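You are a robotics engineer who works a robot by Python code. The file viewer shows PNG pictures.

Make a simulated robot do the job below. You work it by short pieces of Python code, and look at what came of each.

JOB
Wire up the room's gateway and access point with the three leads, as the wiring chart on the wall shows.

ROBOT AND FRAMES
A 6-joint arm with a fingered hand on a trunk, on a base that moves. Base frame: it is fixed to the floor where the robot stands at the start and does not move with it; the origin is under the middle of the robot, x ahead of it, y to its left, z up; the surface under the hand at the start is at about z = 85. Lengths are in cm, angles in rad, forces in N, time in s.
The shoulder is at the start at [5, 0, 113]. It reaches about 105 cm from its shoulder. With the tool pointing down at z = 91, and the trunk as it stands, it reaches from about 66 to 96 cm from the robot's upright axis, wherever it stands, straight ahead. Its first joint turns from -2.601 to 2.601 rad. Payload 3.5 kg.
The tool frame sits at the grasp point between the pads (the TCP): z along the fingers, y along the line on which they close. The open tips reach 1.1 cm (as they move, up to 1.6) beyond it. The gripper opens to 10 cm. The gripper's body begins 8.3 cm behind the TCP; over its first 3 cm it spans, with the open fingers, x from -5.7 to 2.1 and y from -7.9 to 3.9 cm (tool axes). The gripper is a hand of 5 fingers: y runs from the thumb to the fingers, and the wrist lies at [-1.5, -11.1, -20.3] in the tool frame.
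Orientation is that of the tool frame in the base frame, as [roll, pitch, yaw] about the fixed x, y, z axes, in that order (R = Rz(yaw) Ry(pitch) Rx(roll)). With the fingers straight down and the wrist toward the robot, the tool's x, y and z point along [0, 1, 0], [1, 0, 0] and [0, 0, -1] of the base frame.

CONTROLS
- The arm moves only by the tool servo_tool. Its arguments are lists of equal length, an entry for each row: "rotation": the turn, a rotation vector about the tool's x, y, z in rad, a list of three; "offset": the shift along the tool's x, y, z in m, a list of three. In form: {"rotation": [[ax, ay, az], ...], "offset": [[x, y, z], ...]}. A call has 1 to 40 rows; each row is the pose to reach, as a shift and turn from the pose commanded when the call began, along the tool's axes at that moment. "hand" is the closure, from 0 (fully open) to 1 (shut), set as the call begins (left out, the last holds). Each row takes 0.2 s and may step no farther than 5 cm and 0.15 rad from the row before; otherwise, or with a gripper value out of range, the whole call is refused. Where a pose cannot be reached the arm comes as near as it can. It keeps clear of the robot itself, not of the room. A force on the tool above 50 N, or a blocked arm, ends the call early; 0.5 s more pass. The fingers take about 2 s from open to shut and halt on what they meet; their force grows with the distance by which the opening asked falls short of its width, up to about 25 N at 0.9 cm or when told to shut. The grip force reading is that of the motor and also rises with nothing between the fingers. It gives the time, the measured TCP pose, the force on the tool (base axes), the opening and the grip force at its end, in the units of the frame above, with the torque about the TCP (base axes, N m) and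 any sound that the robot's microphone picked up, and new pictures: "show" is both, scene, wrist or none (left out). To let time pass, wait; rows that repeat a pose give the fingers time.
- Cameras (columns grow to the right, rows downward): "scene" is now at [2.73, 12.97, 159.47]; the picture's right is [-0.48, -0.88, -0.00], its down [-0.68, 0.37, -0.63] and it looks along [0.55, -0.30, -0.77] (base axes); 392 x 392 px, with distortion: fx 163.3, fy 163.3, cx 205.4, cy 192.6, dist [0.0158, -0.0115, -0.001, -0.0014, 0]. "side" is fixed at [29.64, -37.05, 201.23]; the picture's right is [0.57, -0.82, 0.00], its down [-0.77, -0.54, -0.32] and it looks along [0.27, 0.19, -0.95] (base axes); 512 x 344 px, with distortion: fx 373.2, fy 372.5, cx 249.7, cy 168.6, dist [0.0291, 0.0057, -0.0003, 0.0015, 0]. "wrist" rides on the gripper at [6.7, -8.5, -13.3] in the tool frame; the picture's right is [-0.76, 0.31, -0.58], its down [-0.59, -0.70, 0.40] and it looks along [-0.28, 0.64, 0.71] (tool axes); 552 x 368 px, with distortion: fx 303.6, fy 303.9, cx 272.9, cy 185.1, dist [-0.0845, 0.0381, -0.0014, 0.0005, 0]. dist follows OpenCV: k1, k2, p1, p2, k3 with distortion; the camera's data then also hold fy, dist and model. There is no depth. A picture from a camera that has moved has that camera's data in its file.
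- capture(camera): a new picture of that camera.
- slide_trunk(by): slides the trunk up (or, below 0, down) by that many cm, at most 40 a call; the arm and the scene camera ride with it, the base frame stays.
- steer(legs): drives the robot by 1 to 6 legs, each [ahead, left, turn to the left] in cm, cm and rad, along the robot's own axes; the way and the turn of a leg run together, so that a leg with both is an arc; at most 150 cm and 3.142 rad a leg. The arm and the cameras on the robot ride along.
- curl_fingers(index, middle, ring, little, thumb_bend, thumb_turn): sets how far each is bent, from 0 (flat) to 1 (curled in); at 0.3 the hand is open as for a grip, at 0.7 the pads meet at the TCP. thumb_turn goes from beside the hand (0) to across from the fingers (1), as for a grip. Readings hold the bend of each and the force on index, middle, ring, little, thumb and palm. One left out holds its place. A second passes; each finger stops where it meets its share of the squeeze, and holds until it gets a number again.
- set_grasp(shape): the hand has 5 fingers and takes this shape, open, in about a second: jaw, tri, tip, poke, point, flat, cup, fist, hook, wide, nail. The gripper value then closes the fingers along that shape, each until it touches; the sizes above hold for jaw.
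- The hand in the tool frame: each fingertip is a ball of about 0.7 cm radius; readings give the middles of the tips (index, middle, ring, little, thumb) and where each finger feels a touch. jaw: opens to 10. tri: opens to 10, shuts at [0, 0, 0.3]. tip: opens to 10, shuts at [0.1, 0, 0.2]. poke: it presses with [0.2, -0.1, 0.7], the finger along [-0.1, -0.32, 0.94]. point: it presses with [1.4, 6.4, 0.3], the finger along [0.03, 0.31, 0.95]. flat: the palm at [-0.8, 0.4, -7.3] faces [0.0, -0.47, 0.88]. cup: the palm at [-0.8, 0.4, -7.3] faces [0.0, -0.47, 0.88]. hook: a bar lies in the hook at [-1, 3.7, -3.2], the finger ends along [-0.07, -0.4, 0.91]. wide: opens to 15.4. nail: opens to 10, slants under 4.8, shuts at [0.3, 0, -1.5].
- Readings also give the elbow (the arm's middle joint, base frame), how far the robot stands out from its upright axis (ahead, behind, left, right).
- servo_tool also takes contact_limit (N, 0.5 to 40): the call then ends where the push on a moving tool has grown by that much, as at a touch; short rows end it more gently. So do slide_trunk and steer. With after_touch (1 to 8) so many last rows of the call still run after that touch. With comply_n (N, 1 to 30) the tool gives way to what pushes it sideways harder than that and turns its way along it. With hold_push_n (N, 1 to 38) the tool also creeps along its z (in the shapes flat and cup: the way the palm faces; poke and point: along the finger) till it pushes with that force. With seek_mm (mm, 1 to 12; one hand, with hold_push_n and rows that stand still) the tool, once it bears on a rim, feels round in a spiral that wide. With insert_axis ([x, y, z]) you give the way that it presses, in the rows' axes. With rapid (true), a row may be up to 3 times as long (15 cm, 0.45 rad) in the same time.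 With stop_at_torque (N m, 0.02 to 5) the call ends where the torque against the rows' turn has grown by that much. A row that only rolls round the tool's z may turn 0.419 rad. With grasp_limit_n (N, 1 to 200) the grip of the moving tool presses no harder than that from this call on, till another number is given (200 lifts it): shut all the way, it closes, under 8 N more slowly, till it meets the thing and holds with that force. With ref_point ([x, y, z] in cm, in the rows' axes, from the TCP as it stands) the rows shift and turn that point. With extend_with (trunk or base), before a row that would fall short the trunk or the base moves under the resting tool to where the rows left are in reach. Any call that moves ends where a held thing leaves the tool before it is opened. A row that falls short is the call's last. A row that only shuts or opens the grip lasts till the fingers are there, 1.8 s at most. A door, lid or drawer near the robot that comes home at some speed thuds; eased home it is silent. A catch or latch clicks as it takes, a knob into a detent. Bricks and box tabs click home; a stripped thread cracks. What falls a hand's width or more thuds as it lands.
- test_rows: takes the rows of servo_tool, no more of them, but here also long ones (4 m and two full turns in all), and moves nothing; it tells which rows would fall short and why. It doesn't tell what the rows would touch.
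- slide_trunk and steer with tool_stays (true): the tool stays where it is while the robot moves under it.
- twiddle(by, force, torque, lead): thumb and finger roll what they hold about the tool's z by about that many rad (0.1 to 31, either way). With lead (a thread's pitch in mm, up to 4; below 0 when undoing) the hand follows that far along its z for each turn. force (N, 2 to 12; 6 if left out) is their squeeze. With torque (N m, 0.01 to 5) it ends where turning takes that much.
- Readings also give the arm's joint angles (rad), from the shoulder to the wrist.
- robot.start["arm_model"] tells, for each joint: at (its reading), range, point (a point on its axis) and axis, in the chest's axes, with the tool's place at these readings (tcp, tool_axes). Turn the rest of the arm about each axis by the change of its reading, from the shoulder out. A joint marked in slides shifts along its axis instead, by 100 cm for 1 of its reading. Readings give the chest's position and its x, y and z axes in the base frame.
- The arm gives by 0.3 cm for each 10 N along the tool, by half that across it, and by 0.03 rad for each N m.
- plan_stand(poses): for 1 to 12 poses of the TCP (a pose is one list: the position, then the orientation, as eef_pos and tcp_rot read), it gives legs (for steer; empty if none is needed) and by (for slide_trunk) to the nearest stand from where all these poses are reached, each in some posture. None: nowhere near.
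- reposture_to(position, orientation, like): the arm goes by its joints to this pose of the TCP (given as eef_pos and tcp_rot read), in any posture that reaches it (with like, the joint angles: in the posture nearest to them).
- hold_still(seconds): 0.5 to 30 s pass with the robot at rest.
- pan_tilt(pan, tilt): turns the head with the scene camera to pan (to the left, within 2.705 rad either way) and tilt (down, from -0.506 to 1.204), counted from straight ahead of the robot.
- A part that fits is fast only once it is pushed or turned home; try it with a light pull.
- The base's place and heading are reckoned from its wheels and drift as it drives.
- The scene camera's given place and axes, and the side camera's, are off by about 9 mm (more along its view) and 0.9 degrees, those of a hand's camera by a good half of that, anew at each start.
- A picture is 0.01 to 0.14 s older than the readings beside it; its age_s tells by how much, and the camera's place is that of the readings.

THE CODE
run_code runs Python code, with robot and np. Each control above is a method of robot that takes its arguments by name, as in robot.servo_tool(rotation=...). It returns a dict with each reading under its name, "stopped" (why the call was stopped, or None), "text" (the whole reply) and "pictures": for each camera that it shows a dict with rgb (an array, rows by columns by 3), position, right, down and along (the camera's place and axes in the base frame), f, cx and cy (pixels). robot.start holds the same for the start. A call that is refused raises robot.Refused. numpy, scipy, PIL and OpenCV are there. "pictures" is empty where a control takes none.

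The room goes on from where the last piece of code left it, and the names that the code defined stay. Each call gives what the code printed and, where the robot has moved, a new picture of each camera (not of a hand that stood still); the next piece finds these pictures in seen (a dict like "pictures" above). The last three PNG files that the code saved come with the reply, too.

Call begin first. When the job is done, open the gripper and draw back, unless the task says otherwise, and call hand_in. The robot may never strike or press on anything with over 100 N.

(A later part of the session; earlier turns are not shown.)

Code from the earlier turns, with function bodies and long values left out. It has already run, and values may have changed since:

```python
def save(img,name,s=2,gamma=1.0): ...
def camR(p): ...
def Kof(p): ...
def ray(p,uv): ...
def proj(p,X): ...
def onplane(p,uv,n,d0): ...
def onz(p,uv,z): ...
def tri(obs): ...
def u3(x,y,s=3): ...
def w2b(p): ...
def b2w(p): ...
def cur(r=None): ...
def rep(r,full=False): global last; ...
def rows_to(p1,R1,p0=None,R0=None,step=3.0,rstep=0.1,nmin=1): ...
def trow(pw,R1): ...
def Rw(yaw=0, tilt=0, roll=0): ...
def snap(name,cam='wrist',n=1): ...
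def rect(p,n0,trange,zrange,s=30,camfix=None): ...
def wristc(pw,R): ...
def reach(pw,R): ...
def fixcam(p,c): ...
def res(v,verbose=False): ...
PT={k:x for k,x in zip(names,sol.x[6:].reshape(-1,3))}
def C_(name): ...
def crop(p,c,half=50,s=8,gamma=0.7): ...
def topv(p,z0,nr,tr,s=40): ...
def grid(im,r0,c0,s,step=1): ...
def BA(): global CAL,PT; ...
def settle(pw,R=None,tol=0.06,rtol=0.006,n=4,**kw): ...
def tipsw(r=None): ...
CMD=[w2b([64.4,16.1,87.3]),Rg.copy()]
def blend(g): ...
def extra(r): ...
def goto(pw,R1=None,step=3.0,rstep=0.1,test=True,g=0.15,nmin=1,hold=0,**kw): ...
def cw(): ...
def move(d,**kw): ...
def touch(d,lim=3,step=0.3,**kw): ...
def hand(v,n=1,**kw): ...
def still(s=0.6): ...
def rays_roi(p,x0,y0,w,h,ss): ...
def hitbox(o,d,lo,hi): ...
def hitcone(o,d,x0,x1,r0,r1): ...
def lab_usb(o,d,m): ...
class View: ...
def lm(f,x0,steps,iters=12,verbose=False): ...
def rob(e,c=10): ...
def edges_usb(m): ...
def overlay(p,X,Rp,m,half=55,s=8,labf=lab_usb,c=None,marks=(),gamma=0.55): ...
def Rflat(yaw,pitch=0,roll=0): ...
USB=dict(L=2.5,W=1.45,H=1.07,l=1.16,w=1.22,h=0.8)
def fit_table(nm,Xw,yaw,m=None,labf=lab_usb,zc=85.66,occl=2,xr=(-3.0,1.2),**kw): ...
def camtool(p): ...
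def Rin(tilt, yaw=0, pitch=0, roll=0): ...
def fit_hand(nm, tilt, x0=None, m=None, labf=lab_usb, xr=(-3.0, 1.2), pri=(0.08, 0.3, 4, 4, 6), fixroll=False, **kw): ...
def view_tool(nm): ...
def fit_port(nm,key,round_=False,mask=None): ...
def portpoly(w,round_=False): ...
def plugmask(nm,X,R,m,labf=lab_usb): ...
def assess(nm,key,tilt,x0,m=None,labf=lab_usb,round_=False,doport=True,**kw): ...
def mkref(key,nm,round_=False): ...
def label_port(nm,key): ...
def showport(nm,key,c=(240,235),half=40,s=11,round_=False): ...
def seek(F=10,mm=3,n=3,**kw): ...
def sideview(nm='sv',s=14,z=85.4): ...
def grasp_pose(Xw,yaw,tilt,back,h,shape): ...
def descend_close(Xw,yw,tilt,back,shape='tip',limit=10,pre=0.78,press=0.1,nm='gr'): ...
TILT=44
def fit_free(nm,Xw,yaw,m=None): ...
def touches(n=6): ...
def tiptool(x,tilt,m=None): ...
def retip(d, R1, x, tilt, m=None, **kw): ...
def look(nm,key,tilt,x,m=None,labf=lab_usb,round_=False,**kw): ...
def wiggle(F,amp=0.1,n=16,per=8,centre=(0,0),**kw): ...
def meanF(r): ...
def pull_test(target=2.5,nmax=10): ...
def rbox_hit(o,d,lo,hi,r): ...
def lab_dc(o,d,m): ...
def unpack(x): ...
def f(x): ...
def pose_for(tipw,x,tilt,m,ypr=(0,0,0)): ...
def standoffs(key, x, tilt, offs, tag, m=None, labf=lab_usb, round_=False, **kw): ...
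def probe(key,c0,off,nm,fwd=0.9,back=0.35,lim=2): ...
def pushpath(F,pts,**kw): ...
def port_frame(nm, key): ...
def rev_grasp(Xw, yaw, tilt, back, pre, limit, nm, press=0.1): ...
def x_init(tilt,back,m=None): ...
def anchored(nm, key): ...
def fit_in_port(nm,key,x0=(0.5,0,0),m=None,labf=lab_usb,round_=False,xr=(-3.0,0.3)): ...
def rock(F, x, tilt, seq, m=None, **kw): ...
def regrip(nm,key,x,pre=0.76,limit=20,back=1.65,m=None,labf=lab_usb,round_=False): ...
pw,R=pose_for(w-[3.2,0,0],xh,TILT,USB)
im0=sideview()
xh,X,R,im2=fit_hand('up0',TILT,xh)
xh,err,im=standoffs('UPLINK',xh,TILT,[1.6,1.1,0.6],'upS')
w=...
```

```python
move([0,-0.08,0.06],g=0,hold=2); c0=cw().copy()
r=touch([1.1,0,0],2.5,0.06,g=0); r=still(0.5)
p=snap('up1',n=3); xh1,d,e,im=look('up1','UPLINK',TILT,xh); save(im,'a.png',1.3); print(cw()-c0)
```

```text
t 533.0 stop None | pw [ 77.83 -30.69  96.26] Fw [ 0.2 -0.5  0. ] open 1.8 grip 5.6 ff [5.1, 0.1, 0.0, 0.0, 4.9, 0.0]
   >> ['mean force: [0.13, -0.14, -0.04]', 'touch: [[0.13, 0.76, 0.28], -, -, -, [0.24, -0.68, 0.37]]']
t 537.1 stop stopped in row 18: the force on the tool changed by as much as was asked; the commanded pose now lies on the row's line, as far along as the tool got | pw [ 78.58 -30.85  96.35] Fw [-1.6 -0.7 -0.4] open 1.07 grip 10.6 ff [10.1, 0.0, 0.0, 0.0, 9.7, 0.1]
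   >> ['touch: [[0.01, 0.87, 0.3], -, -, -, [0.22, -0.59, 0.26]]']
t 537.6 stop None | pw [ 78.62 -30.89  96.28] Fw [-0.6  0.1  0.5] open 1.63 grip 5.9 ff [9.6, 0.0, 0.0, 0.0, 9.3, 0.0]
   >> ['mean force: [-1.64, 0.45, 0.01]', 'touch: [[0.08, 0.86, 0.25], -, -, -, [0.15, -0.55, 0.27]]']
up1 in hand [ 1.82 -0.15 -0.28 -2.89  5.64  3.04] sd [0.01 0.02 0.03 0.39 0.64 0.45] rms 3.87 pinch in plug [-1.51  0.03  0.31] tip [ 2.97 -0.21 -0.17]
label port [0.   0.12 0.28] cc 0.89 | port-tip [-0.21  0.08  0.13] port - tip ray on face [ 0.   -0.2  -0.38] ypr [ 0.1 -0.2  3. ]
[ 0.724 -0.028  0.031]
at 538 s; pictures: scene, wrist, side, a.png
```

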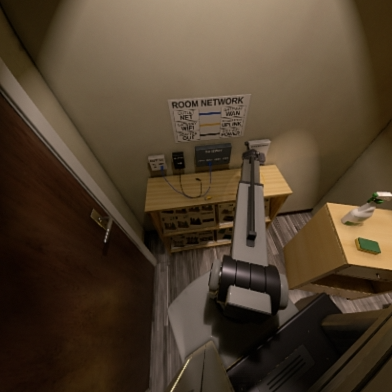

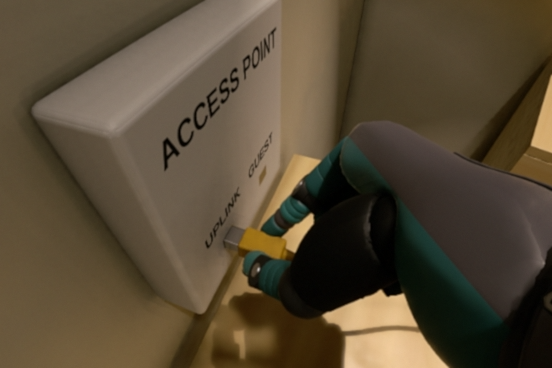

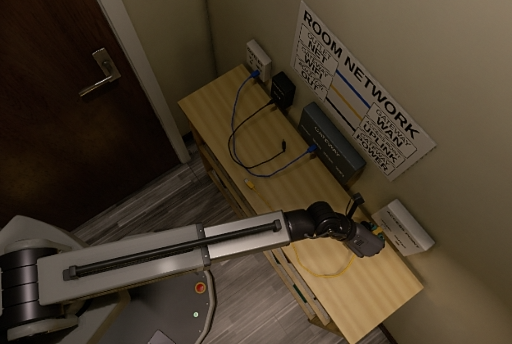

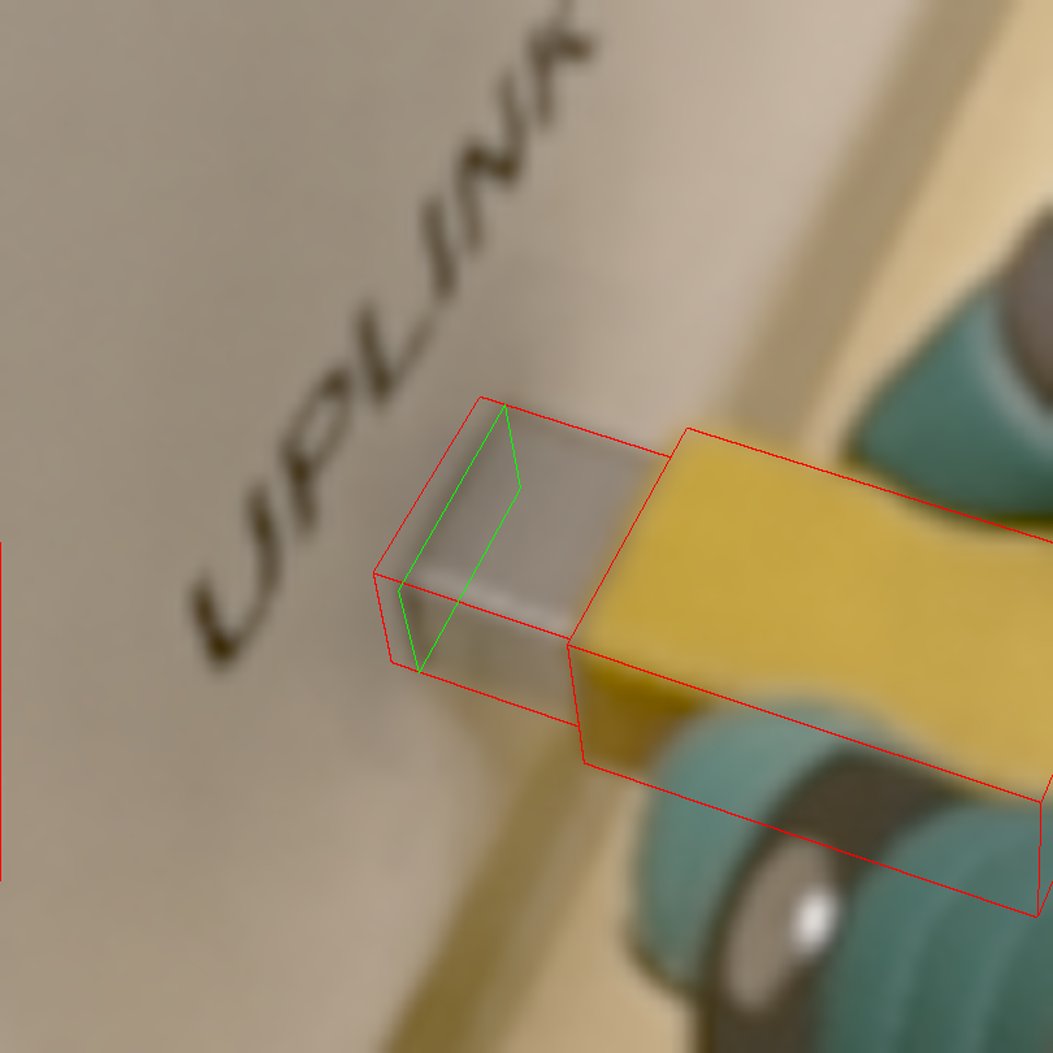

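```python
r=rock(3.5,xh1,TILT,[(0,0,-1),(0.03,0.03,-2),(0.06,0,-3),(0.03,-0.05,-3),(-0.04,-0.05,-3),(-0.06,0,-2),(-0.03,0.05,-2),(0.03,0.05,-3),(0,0,-2),(0,0,-2)])
p=snap('up2',n=3); x,im=fit_in_port('up2','UPLINK',(0.8,0,0)); save(im,'a.png',1.2)
```

```text
t 540.0 stop None | pw [ 78.72 -30.7   96.27] Fw [-4.  -0.3 -0.3] open 0.96 grip 12.9 ff [11.6, 0.0, 0.0, 0.1, 11.5, 0.0]
   >> ['touch: [[0.09, 0.88, 0.32], -, -, -, [0.19, -0.55, 0.26]]']
up2 gap,yaw,pitch [0.94 1.05 2.06 0.01 0.  ] cc 0.87 tips in plug frame [[-1.5, -1.14, 0.47], [-1.46, 1.41, 0.5]]
at 540 s; pictures: scene, wrist, side, a.png
```

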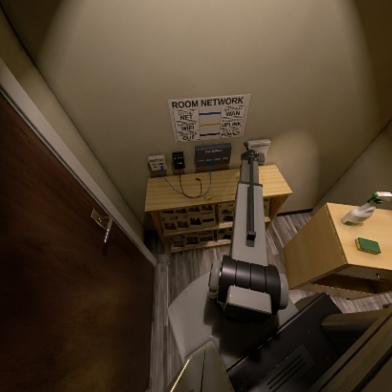

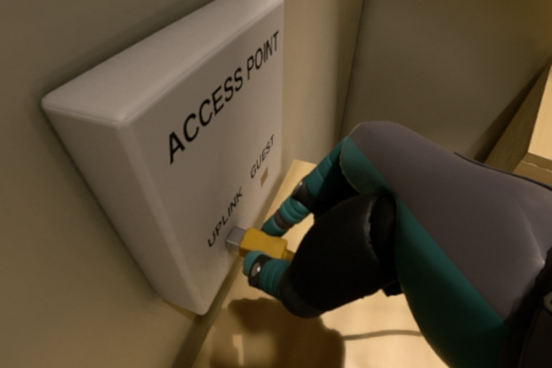

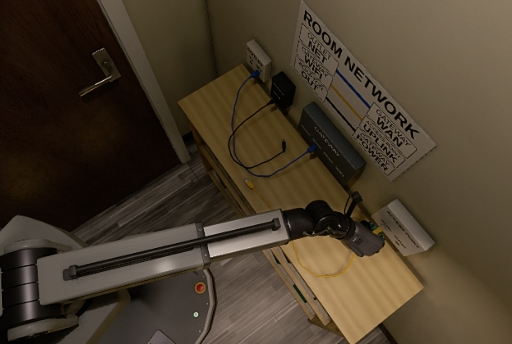

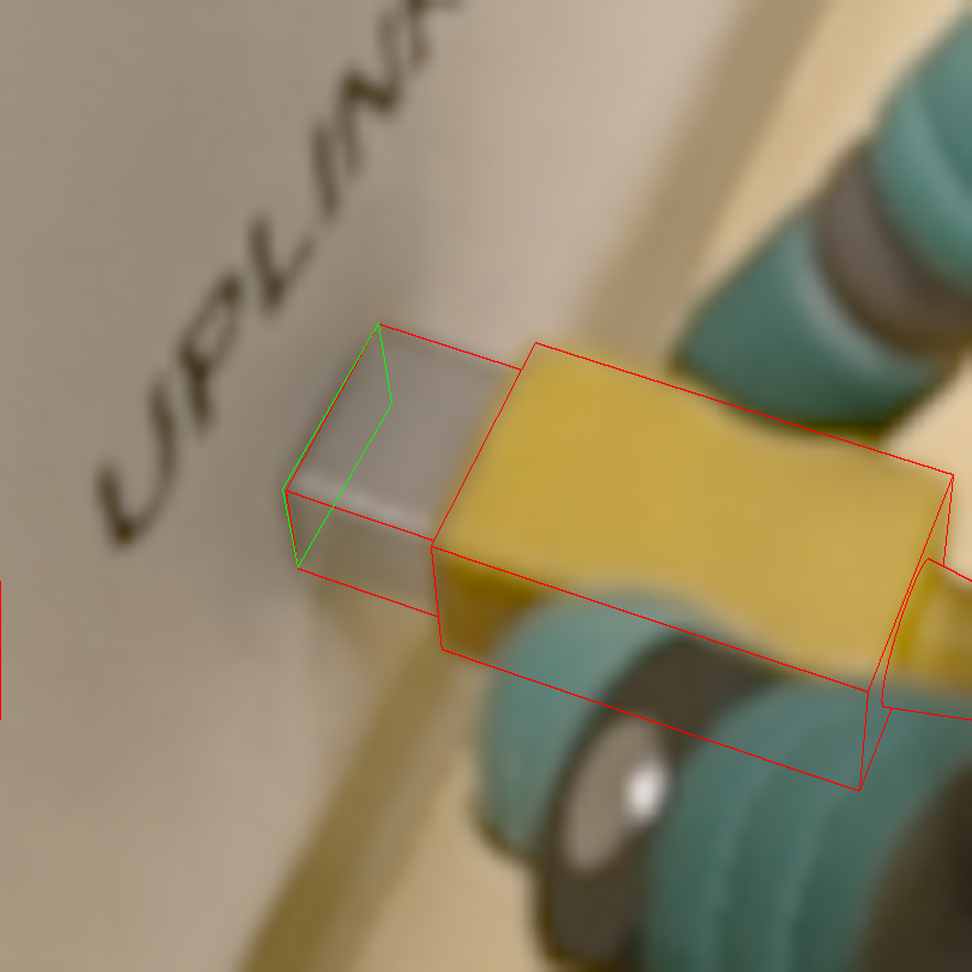

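```python
r=rock(5,xh1,TILT,[(0,0,-1.5),(0,0.05,-3),(0,0.1,-4),(0.05,0.05,-3),(0.08,0,-2),(0.05,-0.06,-2),(0,-0.1,-3),(-0.05,-0.05,-3),(-0.08,0,-2),(-0.04,0.04,-1),(0,0,-1),(0,0,-1)])
p=snap('up3',n=3); x,im=fit_in_port('up3','UPLINK',(0.8,0,0)); save(im,'a.png',1.2)
xh2,X,R,im2=fit_hand('up3',TILT,xh1)
```

```text
t 542.6 stop None | pw [ 79.   -30.66  96.37] Fw [-4.5  0.3  0.1] open 1.03 grip 12.8 ff [12.1, 0.1, 0.0, 0.0, 12.4, 0.0]
   >> ['touch: [[0.11, 0.8, 0.29], -, -, -, [0.21, -0.69, 0.29]]']
up3 gap,yaw,pitch [ 0.7  -1.08  1.19  0.    0.  ] cc 0.86 tips in plug frame [[-1.46, -1.2, 0.4], [-1.44, 1.39, 0.41]]
up3 in hand [ 1.77 -0.12 -0.2  -3.61  7.45  6.74] sd [0.01 0.02 0.03 0.43 0.69 0.51] rms 4.4 pinch in plug [-1.42  0.02  0.28] tip [ 2.92 -0.19 -0.05]
at 543 s; pictures: scene, wrist, side, a.png
```

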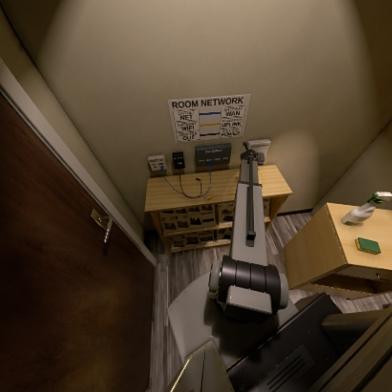

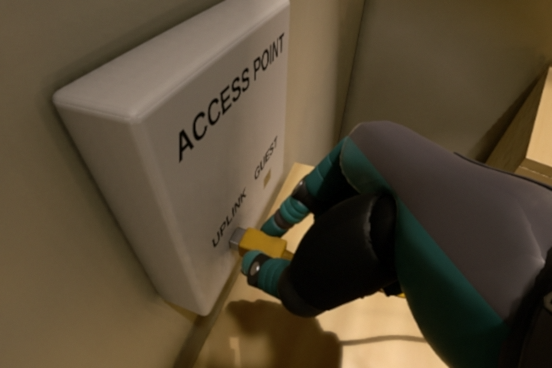

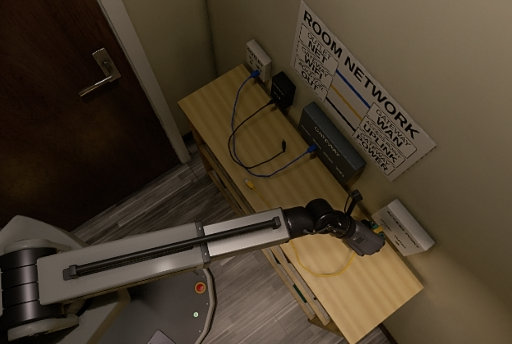

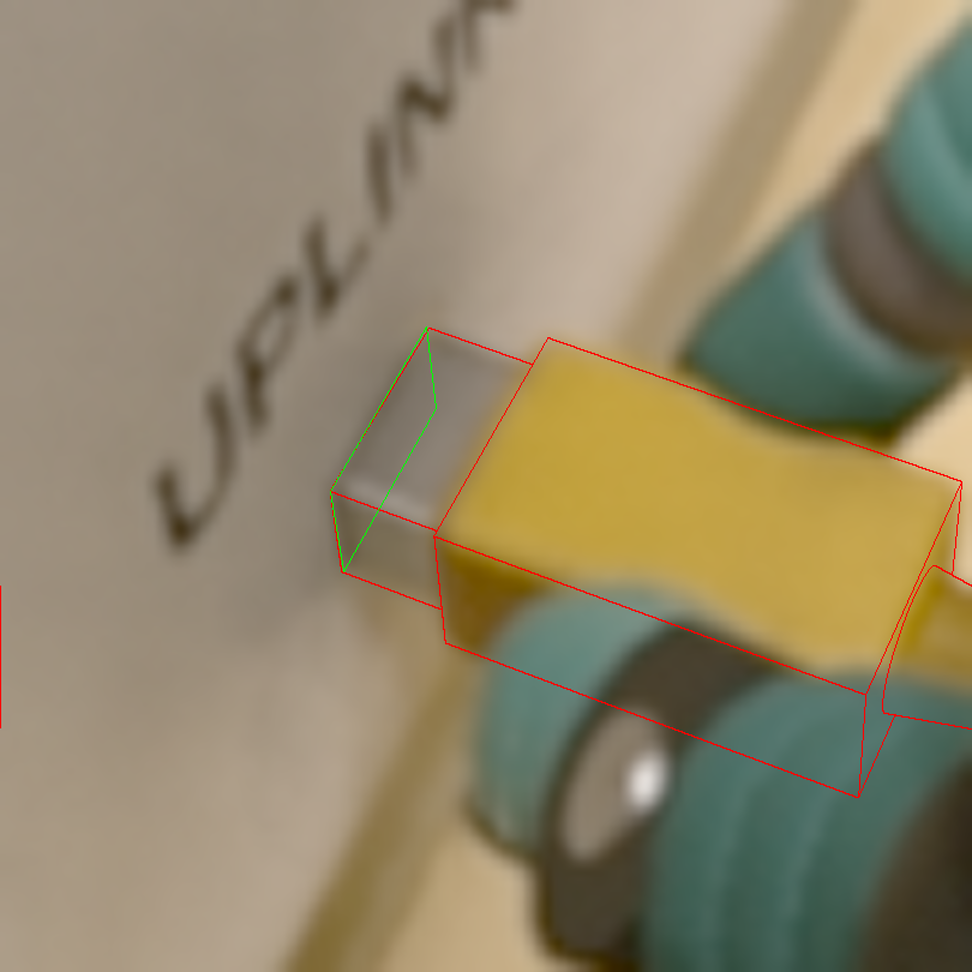

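```python
r=wiggle(6.5,0.06,n=12,per=6,centre=(-0.02,-0.03))
p=snap('up4',n=3); x,im=fit_in_port('up4','UPLINK',(0.6,0,0)); save(im,'a.png',1.2)
```

```text
t 545.6 stop None | pw [ 79.23 -30.79  96.31] Fw [-6.9 -0.4  1.1] open 1.06 grip 12.9 ff [12.6, 0.0, 0.1, 0.0, 12.5, 0.0]
   >> ['mean force: [-5.84, 2.5, 0.95]', 'touch: [[0.07, 0.92, 0.35], -, -, -, [0.16, -0.58, 0.26]]']
up4 gap,yaw,pitch [ 0.59 -0.1   1.03 -0.    0.01] cc 0.84 tips in plug frame [[-1.42, -1.17, 0.42], [-1.44, 1.28, 0.39]]
at 546 s; pictures: scene, wrist, side, a.png
```

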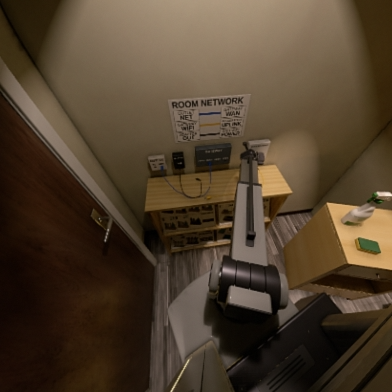

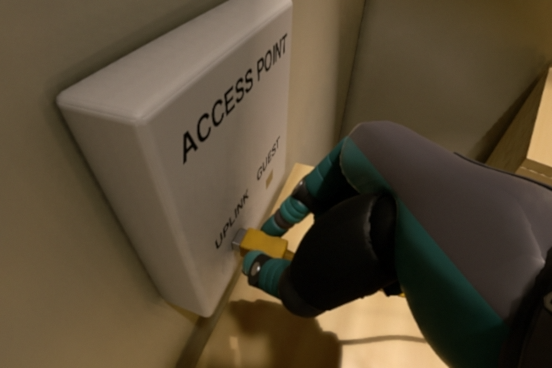

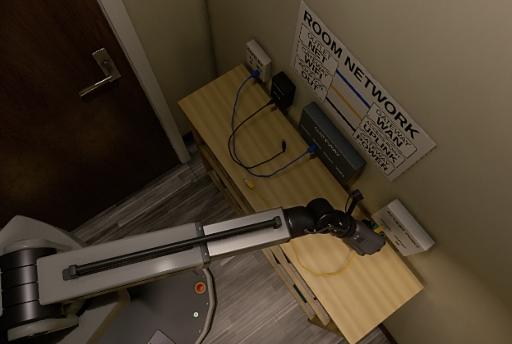

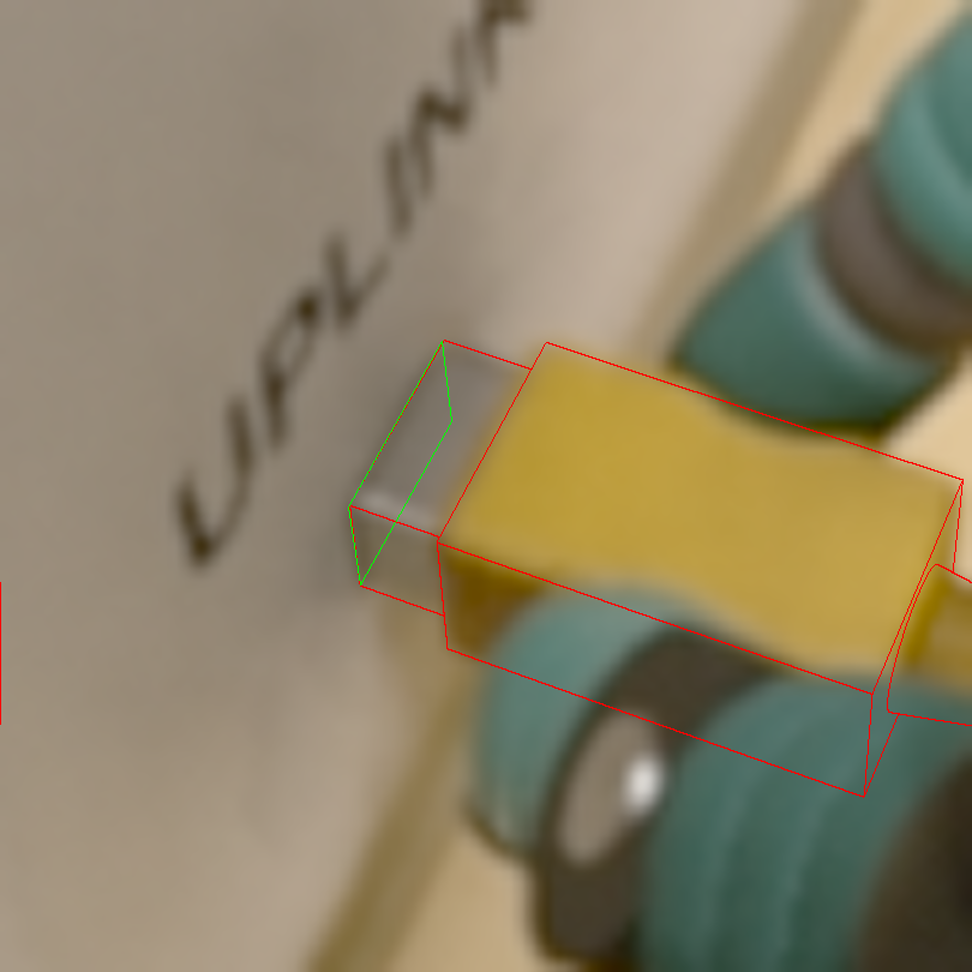

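```python
x,im=regrip('up5','UPLINK',x); save(im,'a.png',1)
```

```text
t 545.9 stop None | pw [ 79.21 -30.77  96.31] Fw [-5.1  0.3  0.7] open 1.06 grip 12.6 ff [12.6, 0.0, 0.0, 0.0, 12.1, 0.0]
   >> ['touch: [[0.06, 0.9, 0.26], -, -, -, [0.17, -0.55, 0.35]]']
t 548.8 stop None | pw [ 79.25 -30.69  96.32] Fw [-0.2 -0.3  1.4] open 2.45 grip 0.2 ff [0.0, 0.1, 0.0, 0.0, 0.1, 0.1]
   >> ['mean force: [-0.76, 0.24, -0.14]']
up5a gap,yaw,pitch [ 0.56 -1.16  1.42 -0.01  0.01] cc 0.85 tips in plug frame [[-1.24, -1.77, 0.24], [-1.64, 2.05, 0.18]]
regrip shift [-0.23 -0.04 -0.35]
t 549.8 stop None | pw [ 78.93 -30.95  95.89] Fw [ 0.4 -0.1 -0.2] open 2.45 grip 0.1 ff [0.0, 0.0, 0.0, 0.0, 0.0, 0.0]
   >> ['mean force: [0.33, -0.01, -0.19]']
t 551.9 stop None | pw [ 78.92 -30.97  95.87] Fw [-0.2 -0.2  0.7] open 1.15 grip 19.9 ff [17.8, 0.1, 0.1, 0.0, 17.1, 0.0]
   >> ['mean force: [-0.06, -0.26, 0.1]', 'touch: [[0.24, 0.79, 0.26], -, -, -, [-0.04, -0.67, 0.17]]']
[[0.2, 1.22, 0.2], [-0.8, -1.48, -3.92], [-2.32, -1.85, -4.71], [-3.09, -1.6, -5.64], [0.05, -1.2, 0.17]]
up5b gap,yaw,pitch [ 0.58  0.76 -0.84 -0.02  0.03] cc 0.88 tips in plug frame [[-1.59, -1.17, -0.08], [-1.68, 1.25, -0.15]]
at 552 s; pictures: scene, wrist, side, a.png
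```

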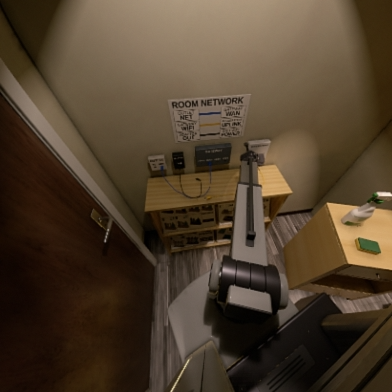

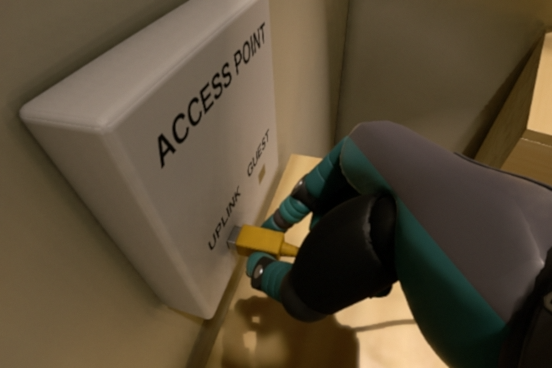

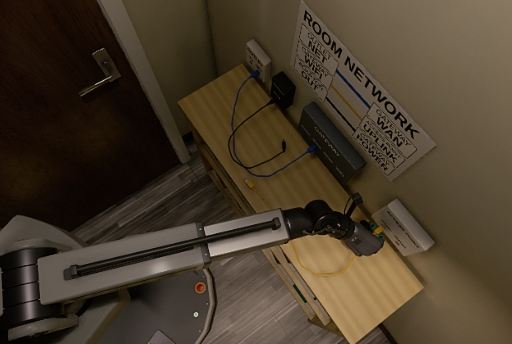

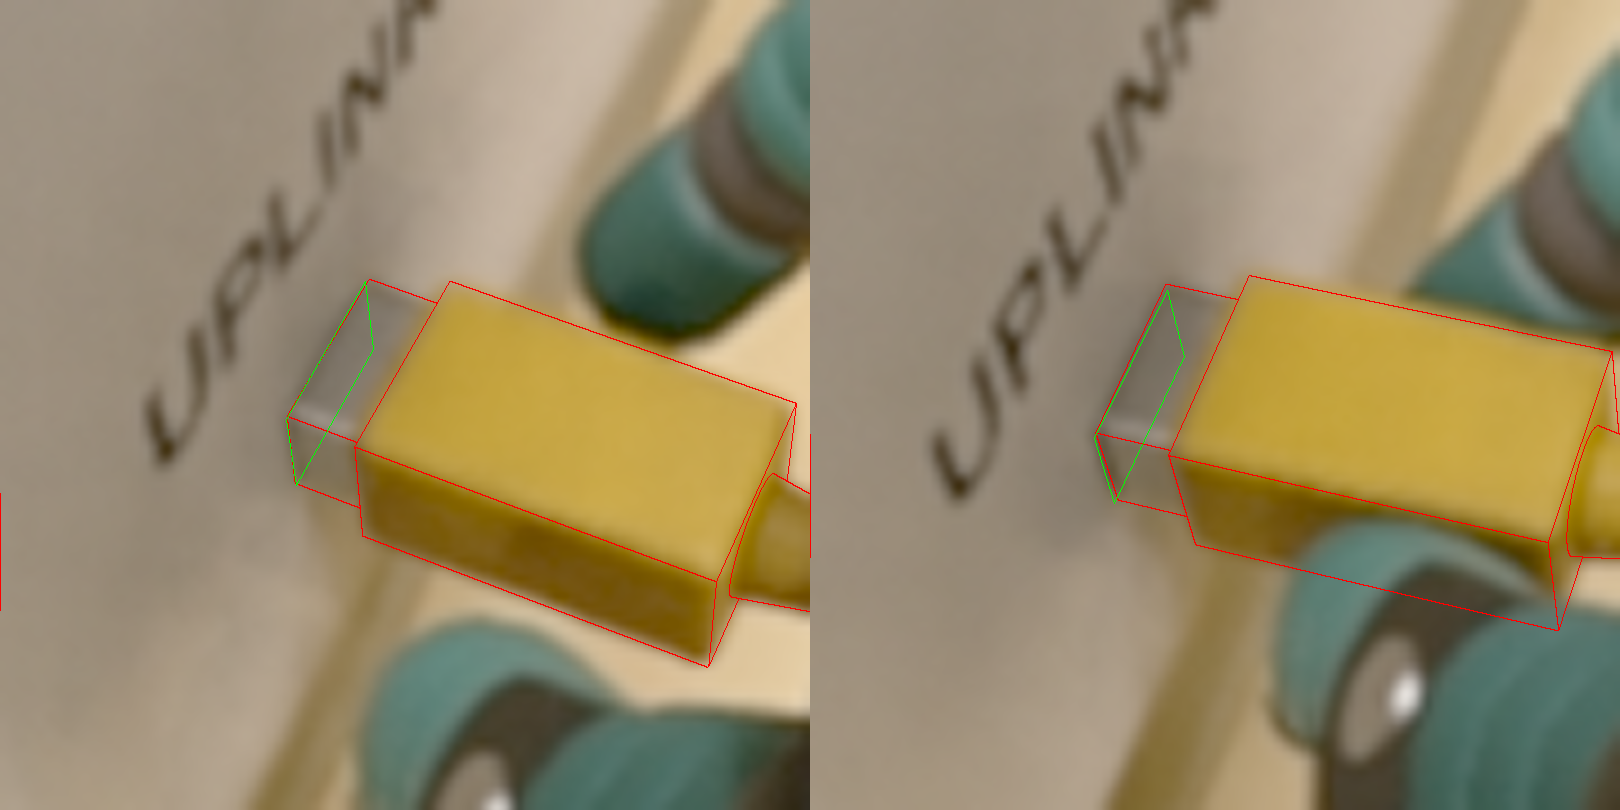

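```python
r=wiggle(14,0.06,n=18,per=6,centre=(0.05,0))
r=still(0.5)
p=snap('up6',n=3); x,im=fit_in_port('up6','UPLINK',(0.2,0,0)); save(im,'a.png',1.2)
```

```text
t 556.1 stop None | pw [ 79.71 -30.96  95.97] Fw [-14.3  -1.1  -0.4] open 0.8 grip 20.0 ff [19.7, 0.0, 0.1, 0.0, 19.1, 0.0]
   >> ['mean force: [-12.17, 3.36, 0.43]', 'touch: [[0.07, 0.75, 0.33], -, -, -, [-0.02, -0.64, 0.25]]', 'heard: snap']
t 556.6 stop None | pw [ 79.71 -30.96  95.97] Fw [-13.5  -0.9  -0.3] open 0.8 grip 19.8 ff [19.7, 0.0, 0.0, 0.0, 19.1, 0.0]
   >> ['mean force: [-12.95, 4.1, -0.07]', 'touch: [[0.03, 0.77, 0.3], -, -, -, [0.02, -0.65, 0.19]]']
up6 gap,yaw,pitch [ 0.07  0.22 -1.24  0.    0.  ] cc 0.86 tips in plug frame [[-1.51, -1.12, -0.03], [-1.56, 1.28, 0.05]]
at 557 s; pictures: scene, wrist, side, a.png
```

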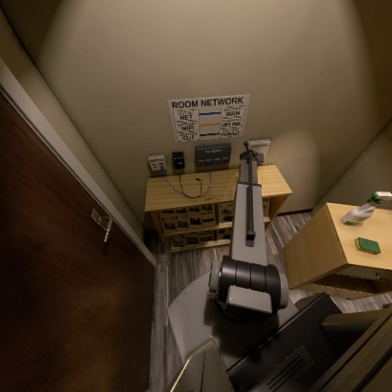

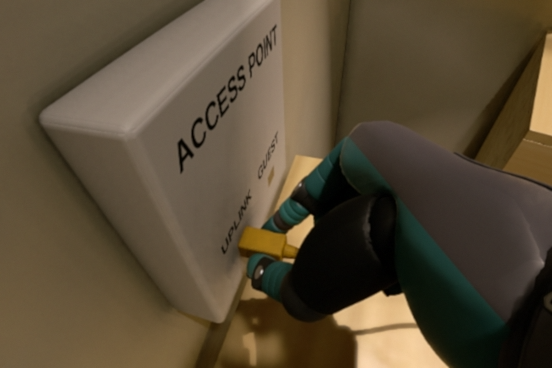

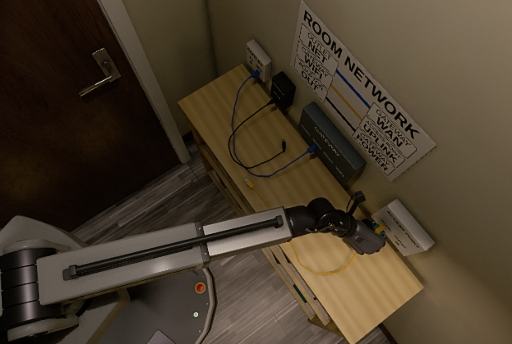

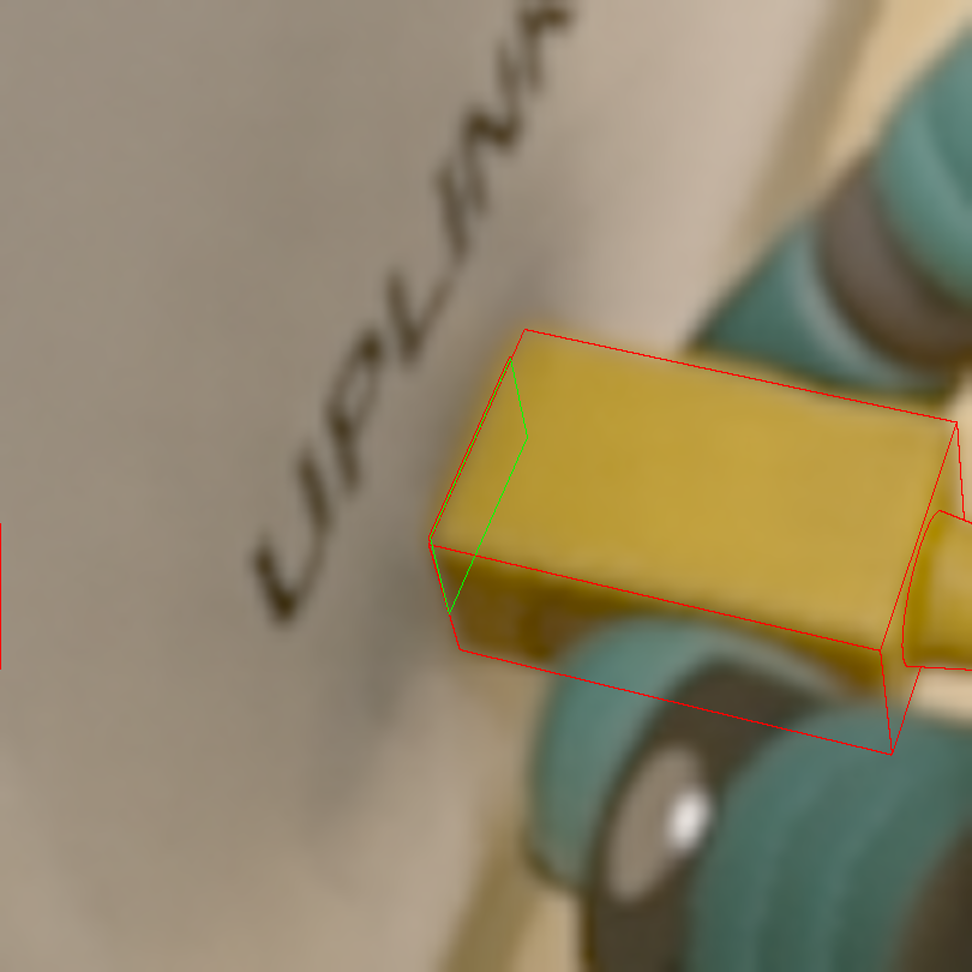

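```python
r=wiggle(16,0.05,n=6,per=6)
p=snap('up7',n=3); x,im=fit_in_port('up7','UPLINK',(0.05,0,0))
r=pull_test(nmax=12)
p=snap('up8',n=3); x,im=fit_in_port('up8','UPLINK',(0.05,0,0))
move([0.06,0,0],g=0); hand(0.72,4); move([-0.5,0,3],step=0.5); move([-4,0,3],step=1)
p=snap('up9',n=3); x,im2=fit_in_port('up9','UPLINK',(0.05,1,0))
save(np.hstack([im,im2]),'a.png',1)
```

```text
t 558.4 stop None | pw [ 79.74 -30.96  95.95] Fw [-15.6  -1.1  -0.5] open 0.8 grip 19.9 ff [19.8, 0.0, 0.0, 0.0, 19.6, 0.0]
   >> ['mean force: [-15.33, 4.89, -0.09]', 'touch: [[0.1, 0.88, 0.28], -, -, -, [-0.02, -0.7, 0.23]]']
up7 gap,yaw,pitch [ 0.07 -0.05 -1.48  0.01  0.  ] cc 0.86 tips in plug frame [[-1.48, -1.13, -0.06], [-1.53, 1.27, 0.01]]
t 558.9 stop None | pw [ 79.74 -30.96  95.95] Fw [-15.3  -0.2   0.4] open 0.8 grip 20.0 ff [19.8, 0.0, 0.1, 0.0, 19.5, 0.1]
   >> ['mean force: [-15.17, 4.81, -0.07]', 'touch: [[0.2, 0.84, 0.31], -, -, -, [0.03, -0.71, 0.13]]']
t 559.8 stop None | pw [ 79.72 -30.96  95.94] Fw [-14.5  -1.2   0.4] open 0.8 grip 19.8 ff [20.0, 0.0, 0.0, 0.1, 19.3, 0.1]
   >> ['mean force: [-13.82, 4.1, -0.25]', 'touch: [[0.06, 0.84, 0.31], -, -, -, [0.07, -0.7, 0.19]]']
t 560.7 stop None | pw [ 79.66 -30.95  95.94] Fw [-10.2  -1.8   0.4] open 0.81 grip 19.8 ff [19.9, 0.0, 0.0, 0.0, 18.2, 0.0]
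   >> ['mean force: [-10.6, 1.89, 0.23]', 'touch: [[0.07, 0.8, 0.31], -, -, -, [0.02, -0.69, 0.24]]']
t 561.6 stop None | pw [ 79.55 -30.87  95.84] Fw [-6.  -0.2 -0.2] open 0.8 grip 19.6 ff [18.8, 0.1, 0.0, 0.1, 18.4, 0.0]
   >> ['mean force: [-6.36, 1.46, 0.01]', 'touch: [[0.15, 0.77, 0.24], -, -, -, [0.19, -0.71, 0.22]]']
t 562.5 stop None | pw [ 79.52 -30.88  95.85] Fw [-4.7  0.3  0.4] open 0.76 grip 19.2 ff [18.4, 0.0, 0.0, 0.1, 18.1, 0.1]
   >> ['mean force: [-3.62, 0.56, 0.24]', 'touch: [[0.08, 0.8, 0.31], -, -, -, [0.06, -0.69, 0.24]]']
t 563.4 stop None | pw [ 79.49 -30.87  95.84] Fw [-2.5 -0.5  0. ] open 0.76 grip 19.9 ff [18.5, 0.0, 0.0, 0.0, 17.9, 0.0]
   >> ['mean force: [-2.89, 0.31, -0.03]', 'touch: [[0.14, 0.72, 0.33], -, -, -, [0.15, -0.73, 0.15]]']
t 564.3 stop None | pw [ 79.51 -30.79  95.94] Fw [-0.9 -1.3 -0.9] open 0.75 grip 20.0 ff [18.5, 0.0, 0.0, 0.1, 17.4, 0.0]
   >> ['mean force: [-0.61, -0.99, -0.27]', 'touch: [[0.14, 0.78, 0.29], -, -, -, [0.11, -0.69, 0.26]]']
t 565.2 stop None | pw [ 79.48 -30.79  95.95] Fw [ 1.5 -1.1  0.3] open 0.77 grip 19.6 ff [17.5, 0.1, 0.0, 0.1, 16.8, 0.0]
   >> ['mean force: [1.46, -0.83, -0.19]', 'touch: [[0.15, 0.67, 0.31], -, -, -, [0.2, -0.89, 0.34]]']
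t 566.1 stop None | pw [ 79.46 -30.81  95.97] Fw [3.3 1.4 0.3] open 0.75 grip 19.9 ff [16.7, 0.1, 0.0, 0.0, 16.8, 0.0]
   >> ['mean force: [2.93, -0.72, 0.32]', 'touch: [[0.09, 0.71, 0.26], -, -, -, [0.03, -0.85, 0.22]]']
pull [3.    0.322 0.32 ]
up8 gap,yaw,pitch [ 0.01  0.3  -0.23 -0.02  0.02] cc 0.72 tips in plug frame [[-1.64, -1.05, -0.08], [-1.57, 1.37, -0.07]]
t 566.6 stop None | pw [ 79.46 -30.81  95.97] Fw [ 4.  -0.4  0.5] open 0.75 grip 19.8 ff [16.8, 0.0, 0.1, 0.0, 16.8, 0.1]
   >> ['touch: [[0.05, 0.73, 0.36], -, -, -, [0.16, -0.86, 0.32]]']
t 568.6 stop None | pw [ 79.25 -30.84  95.87] Fw [-0.   0.6 -0.2] open 2.89 grip 0.2 ff [0.0, 0.1, 0.1, 0.0, 0.0, 0.2]
   >> ['mean force: [0.81, -0.47, -0.2]']
t 570.5 stop None | pw [ 79.02 -31.01  98.97] Fw [0.2 0.5 0.4] open 2.89 grip 0.0 ff [0.1, 0.0, 0.0, 0.0, 0.1, 0.1]
t 571.8 stop None | pw [ 74.81 -30.95 101.96] Fw [-1.2 -0.6  0.4] open 2.89 grip 0.1 ff [0.0, 0.0, 0.0, 0.0, 0.1, 0.0]
up9 gap,yaw,pitch [ 0.03  0.34  0.39 -0.    0.  ] cc 0.88 tips in plug frame [[-6.29, -2.13, 5.76], [-6.28, 2.24, 5.88]]
at 572 s; pictures: scene, wrist, side, a.png
```

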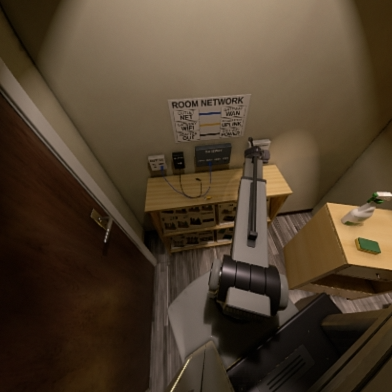

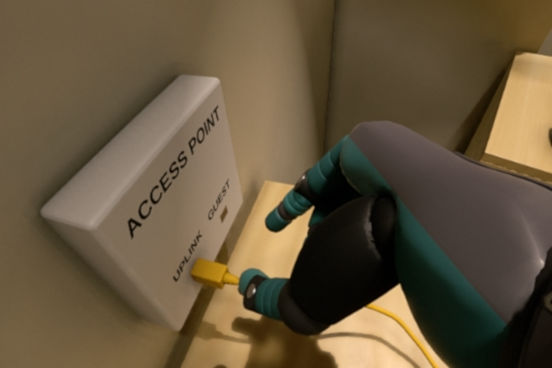

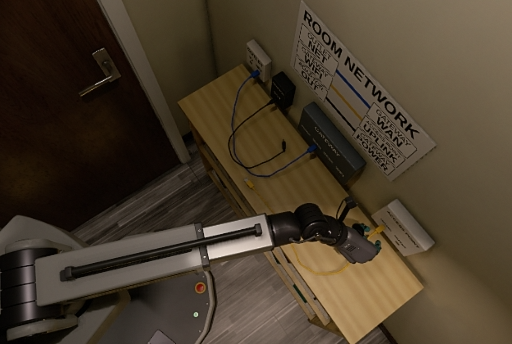

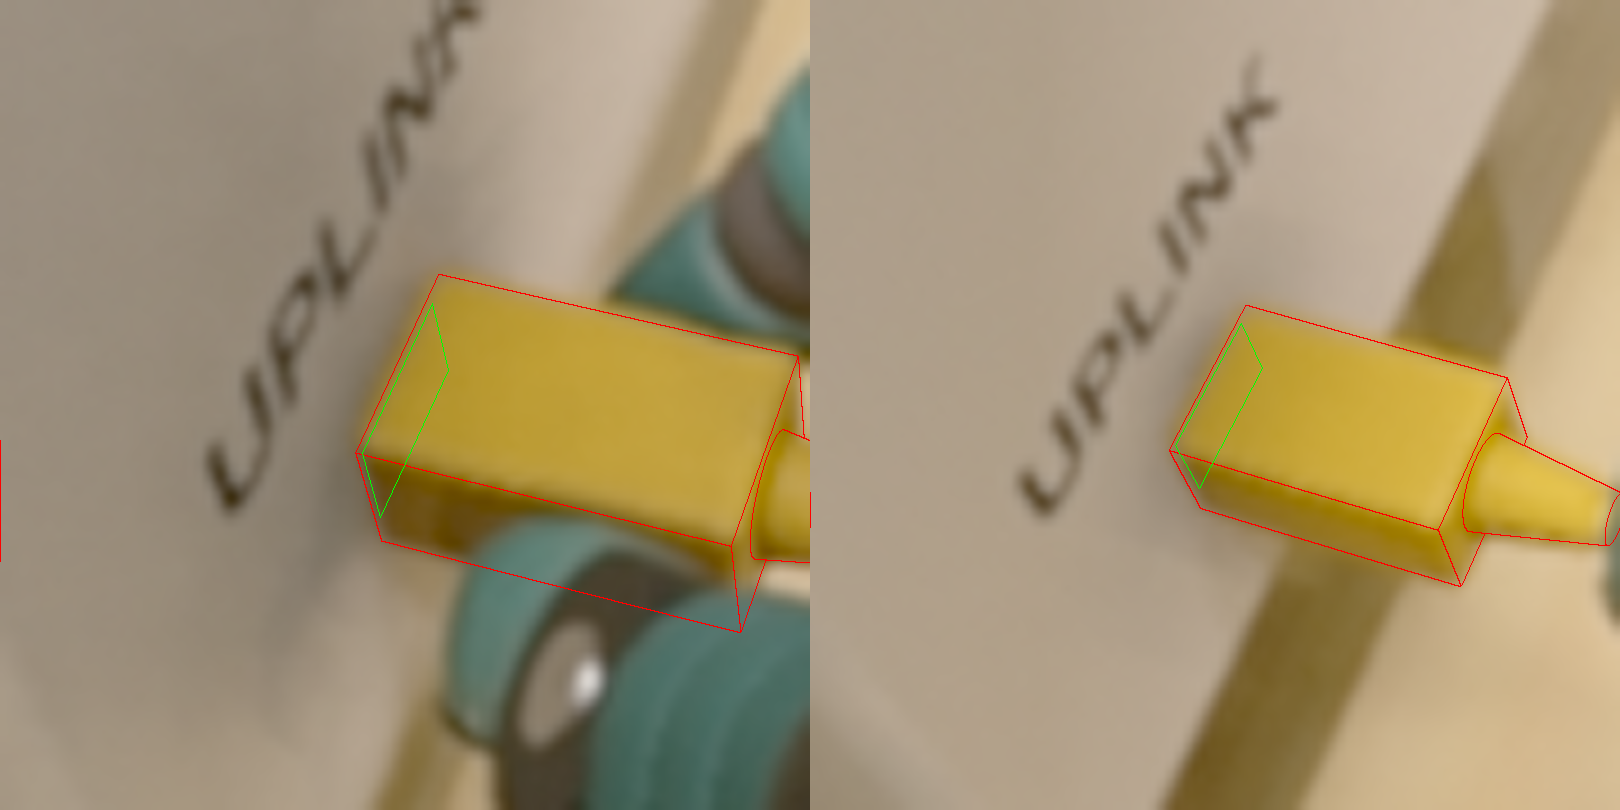

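```python
move([-3,0,4],step=2)
save(sideview(),'a.png',1)
for yaw in (90,100,105):
  for tl in (44,30,20):
    R=Rw(yaw,tl,0); pw=np.array([59.3,1.5,86.]); ro,of=rows_to(w2b(pw),R,CMD[0],CMD[1],step=10,rstep=0.3)
    print(yaw,tl,reach(pw,R),robot.test_rows(rotation=ro,offset=of)['text'][:330].split('\n')[0])
```

```text
t 573.0 stop None | pw [ 71.87 -30.72 105.85] Fw [-1.1 -0.9  0. ] open 2.89 grip 0.0 ff [0.0, 0.0, 0.0, 0.0, 0.0, 0.1]
90 44 (np.float64(50.9), array([ 48.2, -13.7,  99.6])) would fall short: row 4 (row 4: joint 3 at its end (1 is at the shoulder); short by 5.6 cm and 0.227 rad; another posture of the arm reaches the last pose; with extend_with the robot looks for a place from which the rows are in reach)
90 30 (np.float64(48.6), array([ 48.2,  -9.9, 102.8])) would fall short: row 3, 4, 5, 6 (row 3: joint 3 at its end (1 is at the shoulder); short by 1.2 cm and 0.035 rad; another posture of the arm reaches the last pose; with extend_with the robot looks for a place from which the rows are in reach)
90 20 (np.float64(47.3), array([ 48.2,  -6.9, 104.6])) would fall short: row 3, 4, 5, 6 (row 3: joint 3 at its end (1 is at the shoulder); short by 1.2 cm and 0.035 rad; the last pose is in reach with the trunk moved by -35.0 cm; with extend_with the robot looks for a place from which the rows are in reach)
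100 44 (np.float64(53.8), array([ 51. , -15.4,  99.6])) every row is in reach
100 30 (np.float64(51.0), array([ 50.4, -11.7, 102.8])) every row is in reach
100 20 (np.float64(49.2), array([ 49.8,  -8.7, 104.6])) would fall short: row 4, 5 (row 4: joint 3 at its end (1 is at the shoulder); short by 5.6 cm and 0.244 rad; another posture of the arm reaches the last pose; with extend_with the robot looks for a place from which the rows are in reach)
105 44 (np.float64(55.4), array([ 52.5, -16. ,  99.6])) every row is in reach
105 30 (np.float64(52.2), array([ 51.5, -12.4, 102.8])) every row is in reach
105 20 (np.float64(50.2), array([ 50.7,  -9.4, 104.6])) would fall short: row 5 (row 5: joint 3 at its end (1 is at the shoulder); short by 5.8 cm and 0.262 rad; another posture of the arm reaches the last pose; with extend_with the robot looks for a place from which the rows are in reach)
at 573 s; pictures: scene, wrist, side, a.png
```

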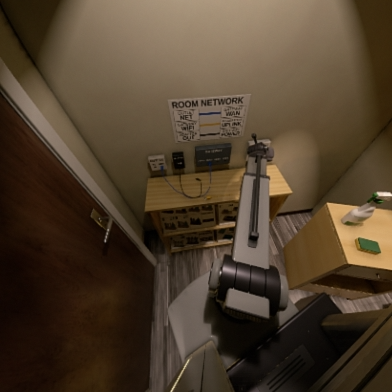

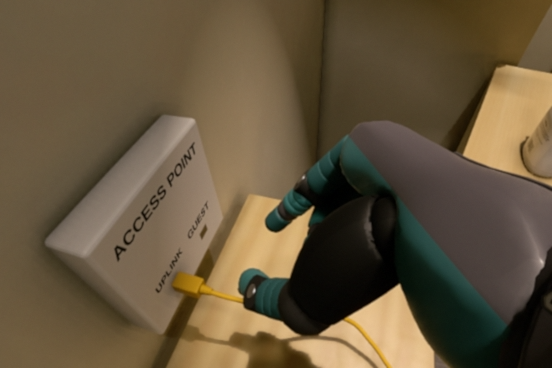

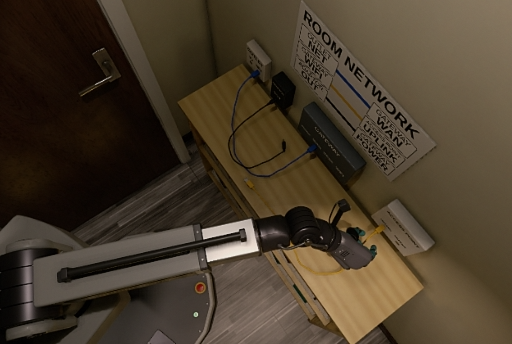

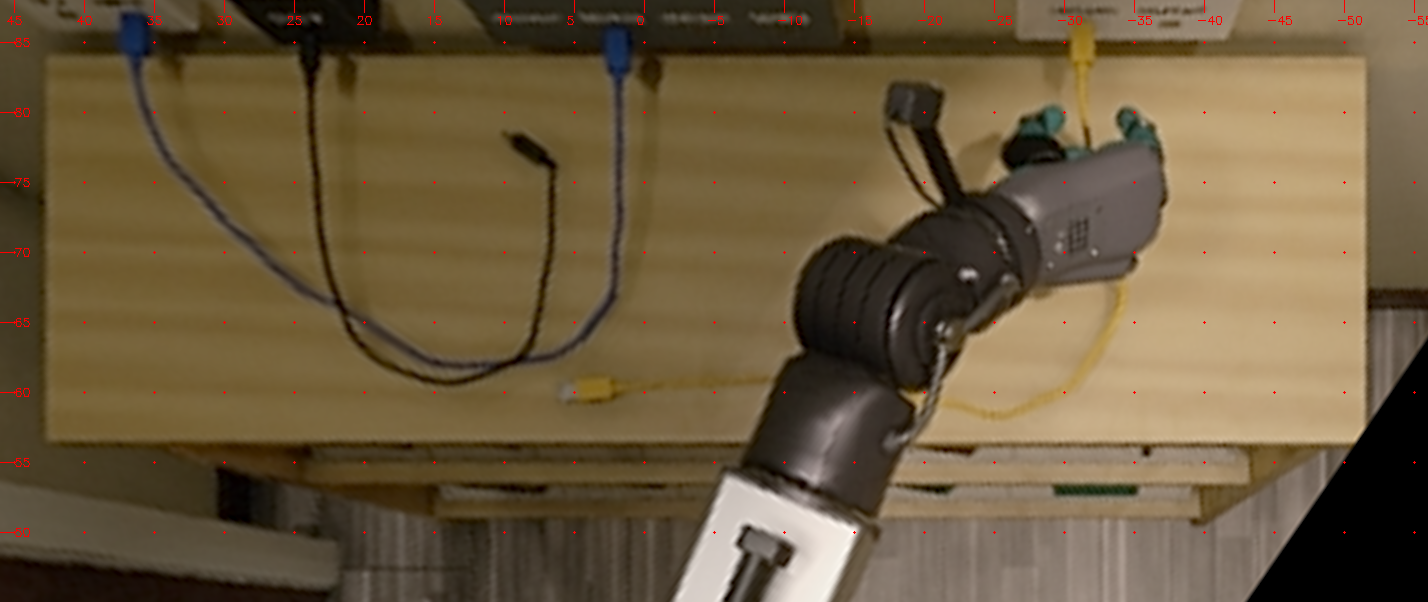

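```python
goto([69,-17,104],Rw(50,44,0),step=1.5,rstep=0.08)
goto([61,-6,96],Rw(95,44,0),step=1.5,rstep=0.08)
goto([59.7,-1.0,89.5],Rw(95,44,0),step=1,hold=3)
p=snap('yl0',n=3); save(grid(topv(p,86.1,(68,54),(12,-4),55),68,12,55,1),'a.png',1)
```

```text
t 576.3 stop None | pw [ 69.2  -16.94 103.97] Fw [-0.  -0.9 -0.8] open 2.89 grip 0.1 ff [0.1, 0.0, 0.1, 0.0, 0.0, 0.0]
t 578.9 stop None | pw [61.23 -6.04 96.  ] Fw [ 0.  -0.3 -0.2] open 2.89 grip 0.0 ff [0.0, 0.1, 0.0, 0.1, 0.0, 0.1]
t 581.3 stop None | pw [59.78 -1.02 89.45] Fw [ 1.2 -0.6 -0.4] open 2.89 grip 0.1 ff [0.1, 0.0, 0.1, 0.1, 0.1, 0.1]
   >> ['mean force: [0.06, 0.45, 0.19]']
at 581 s; pictures: scene, wrist, side, a.png
```

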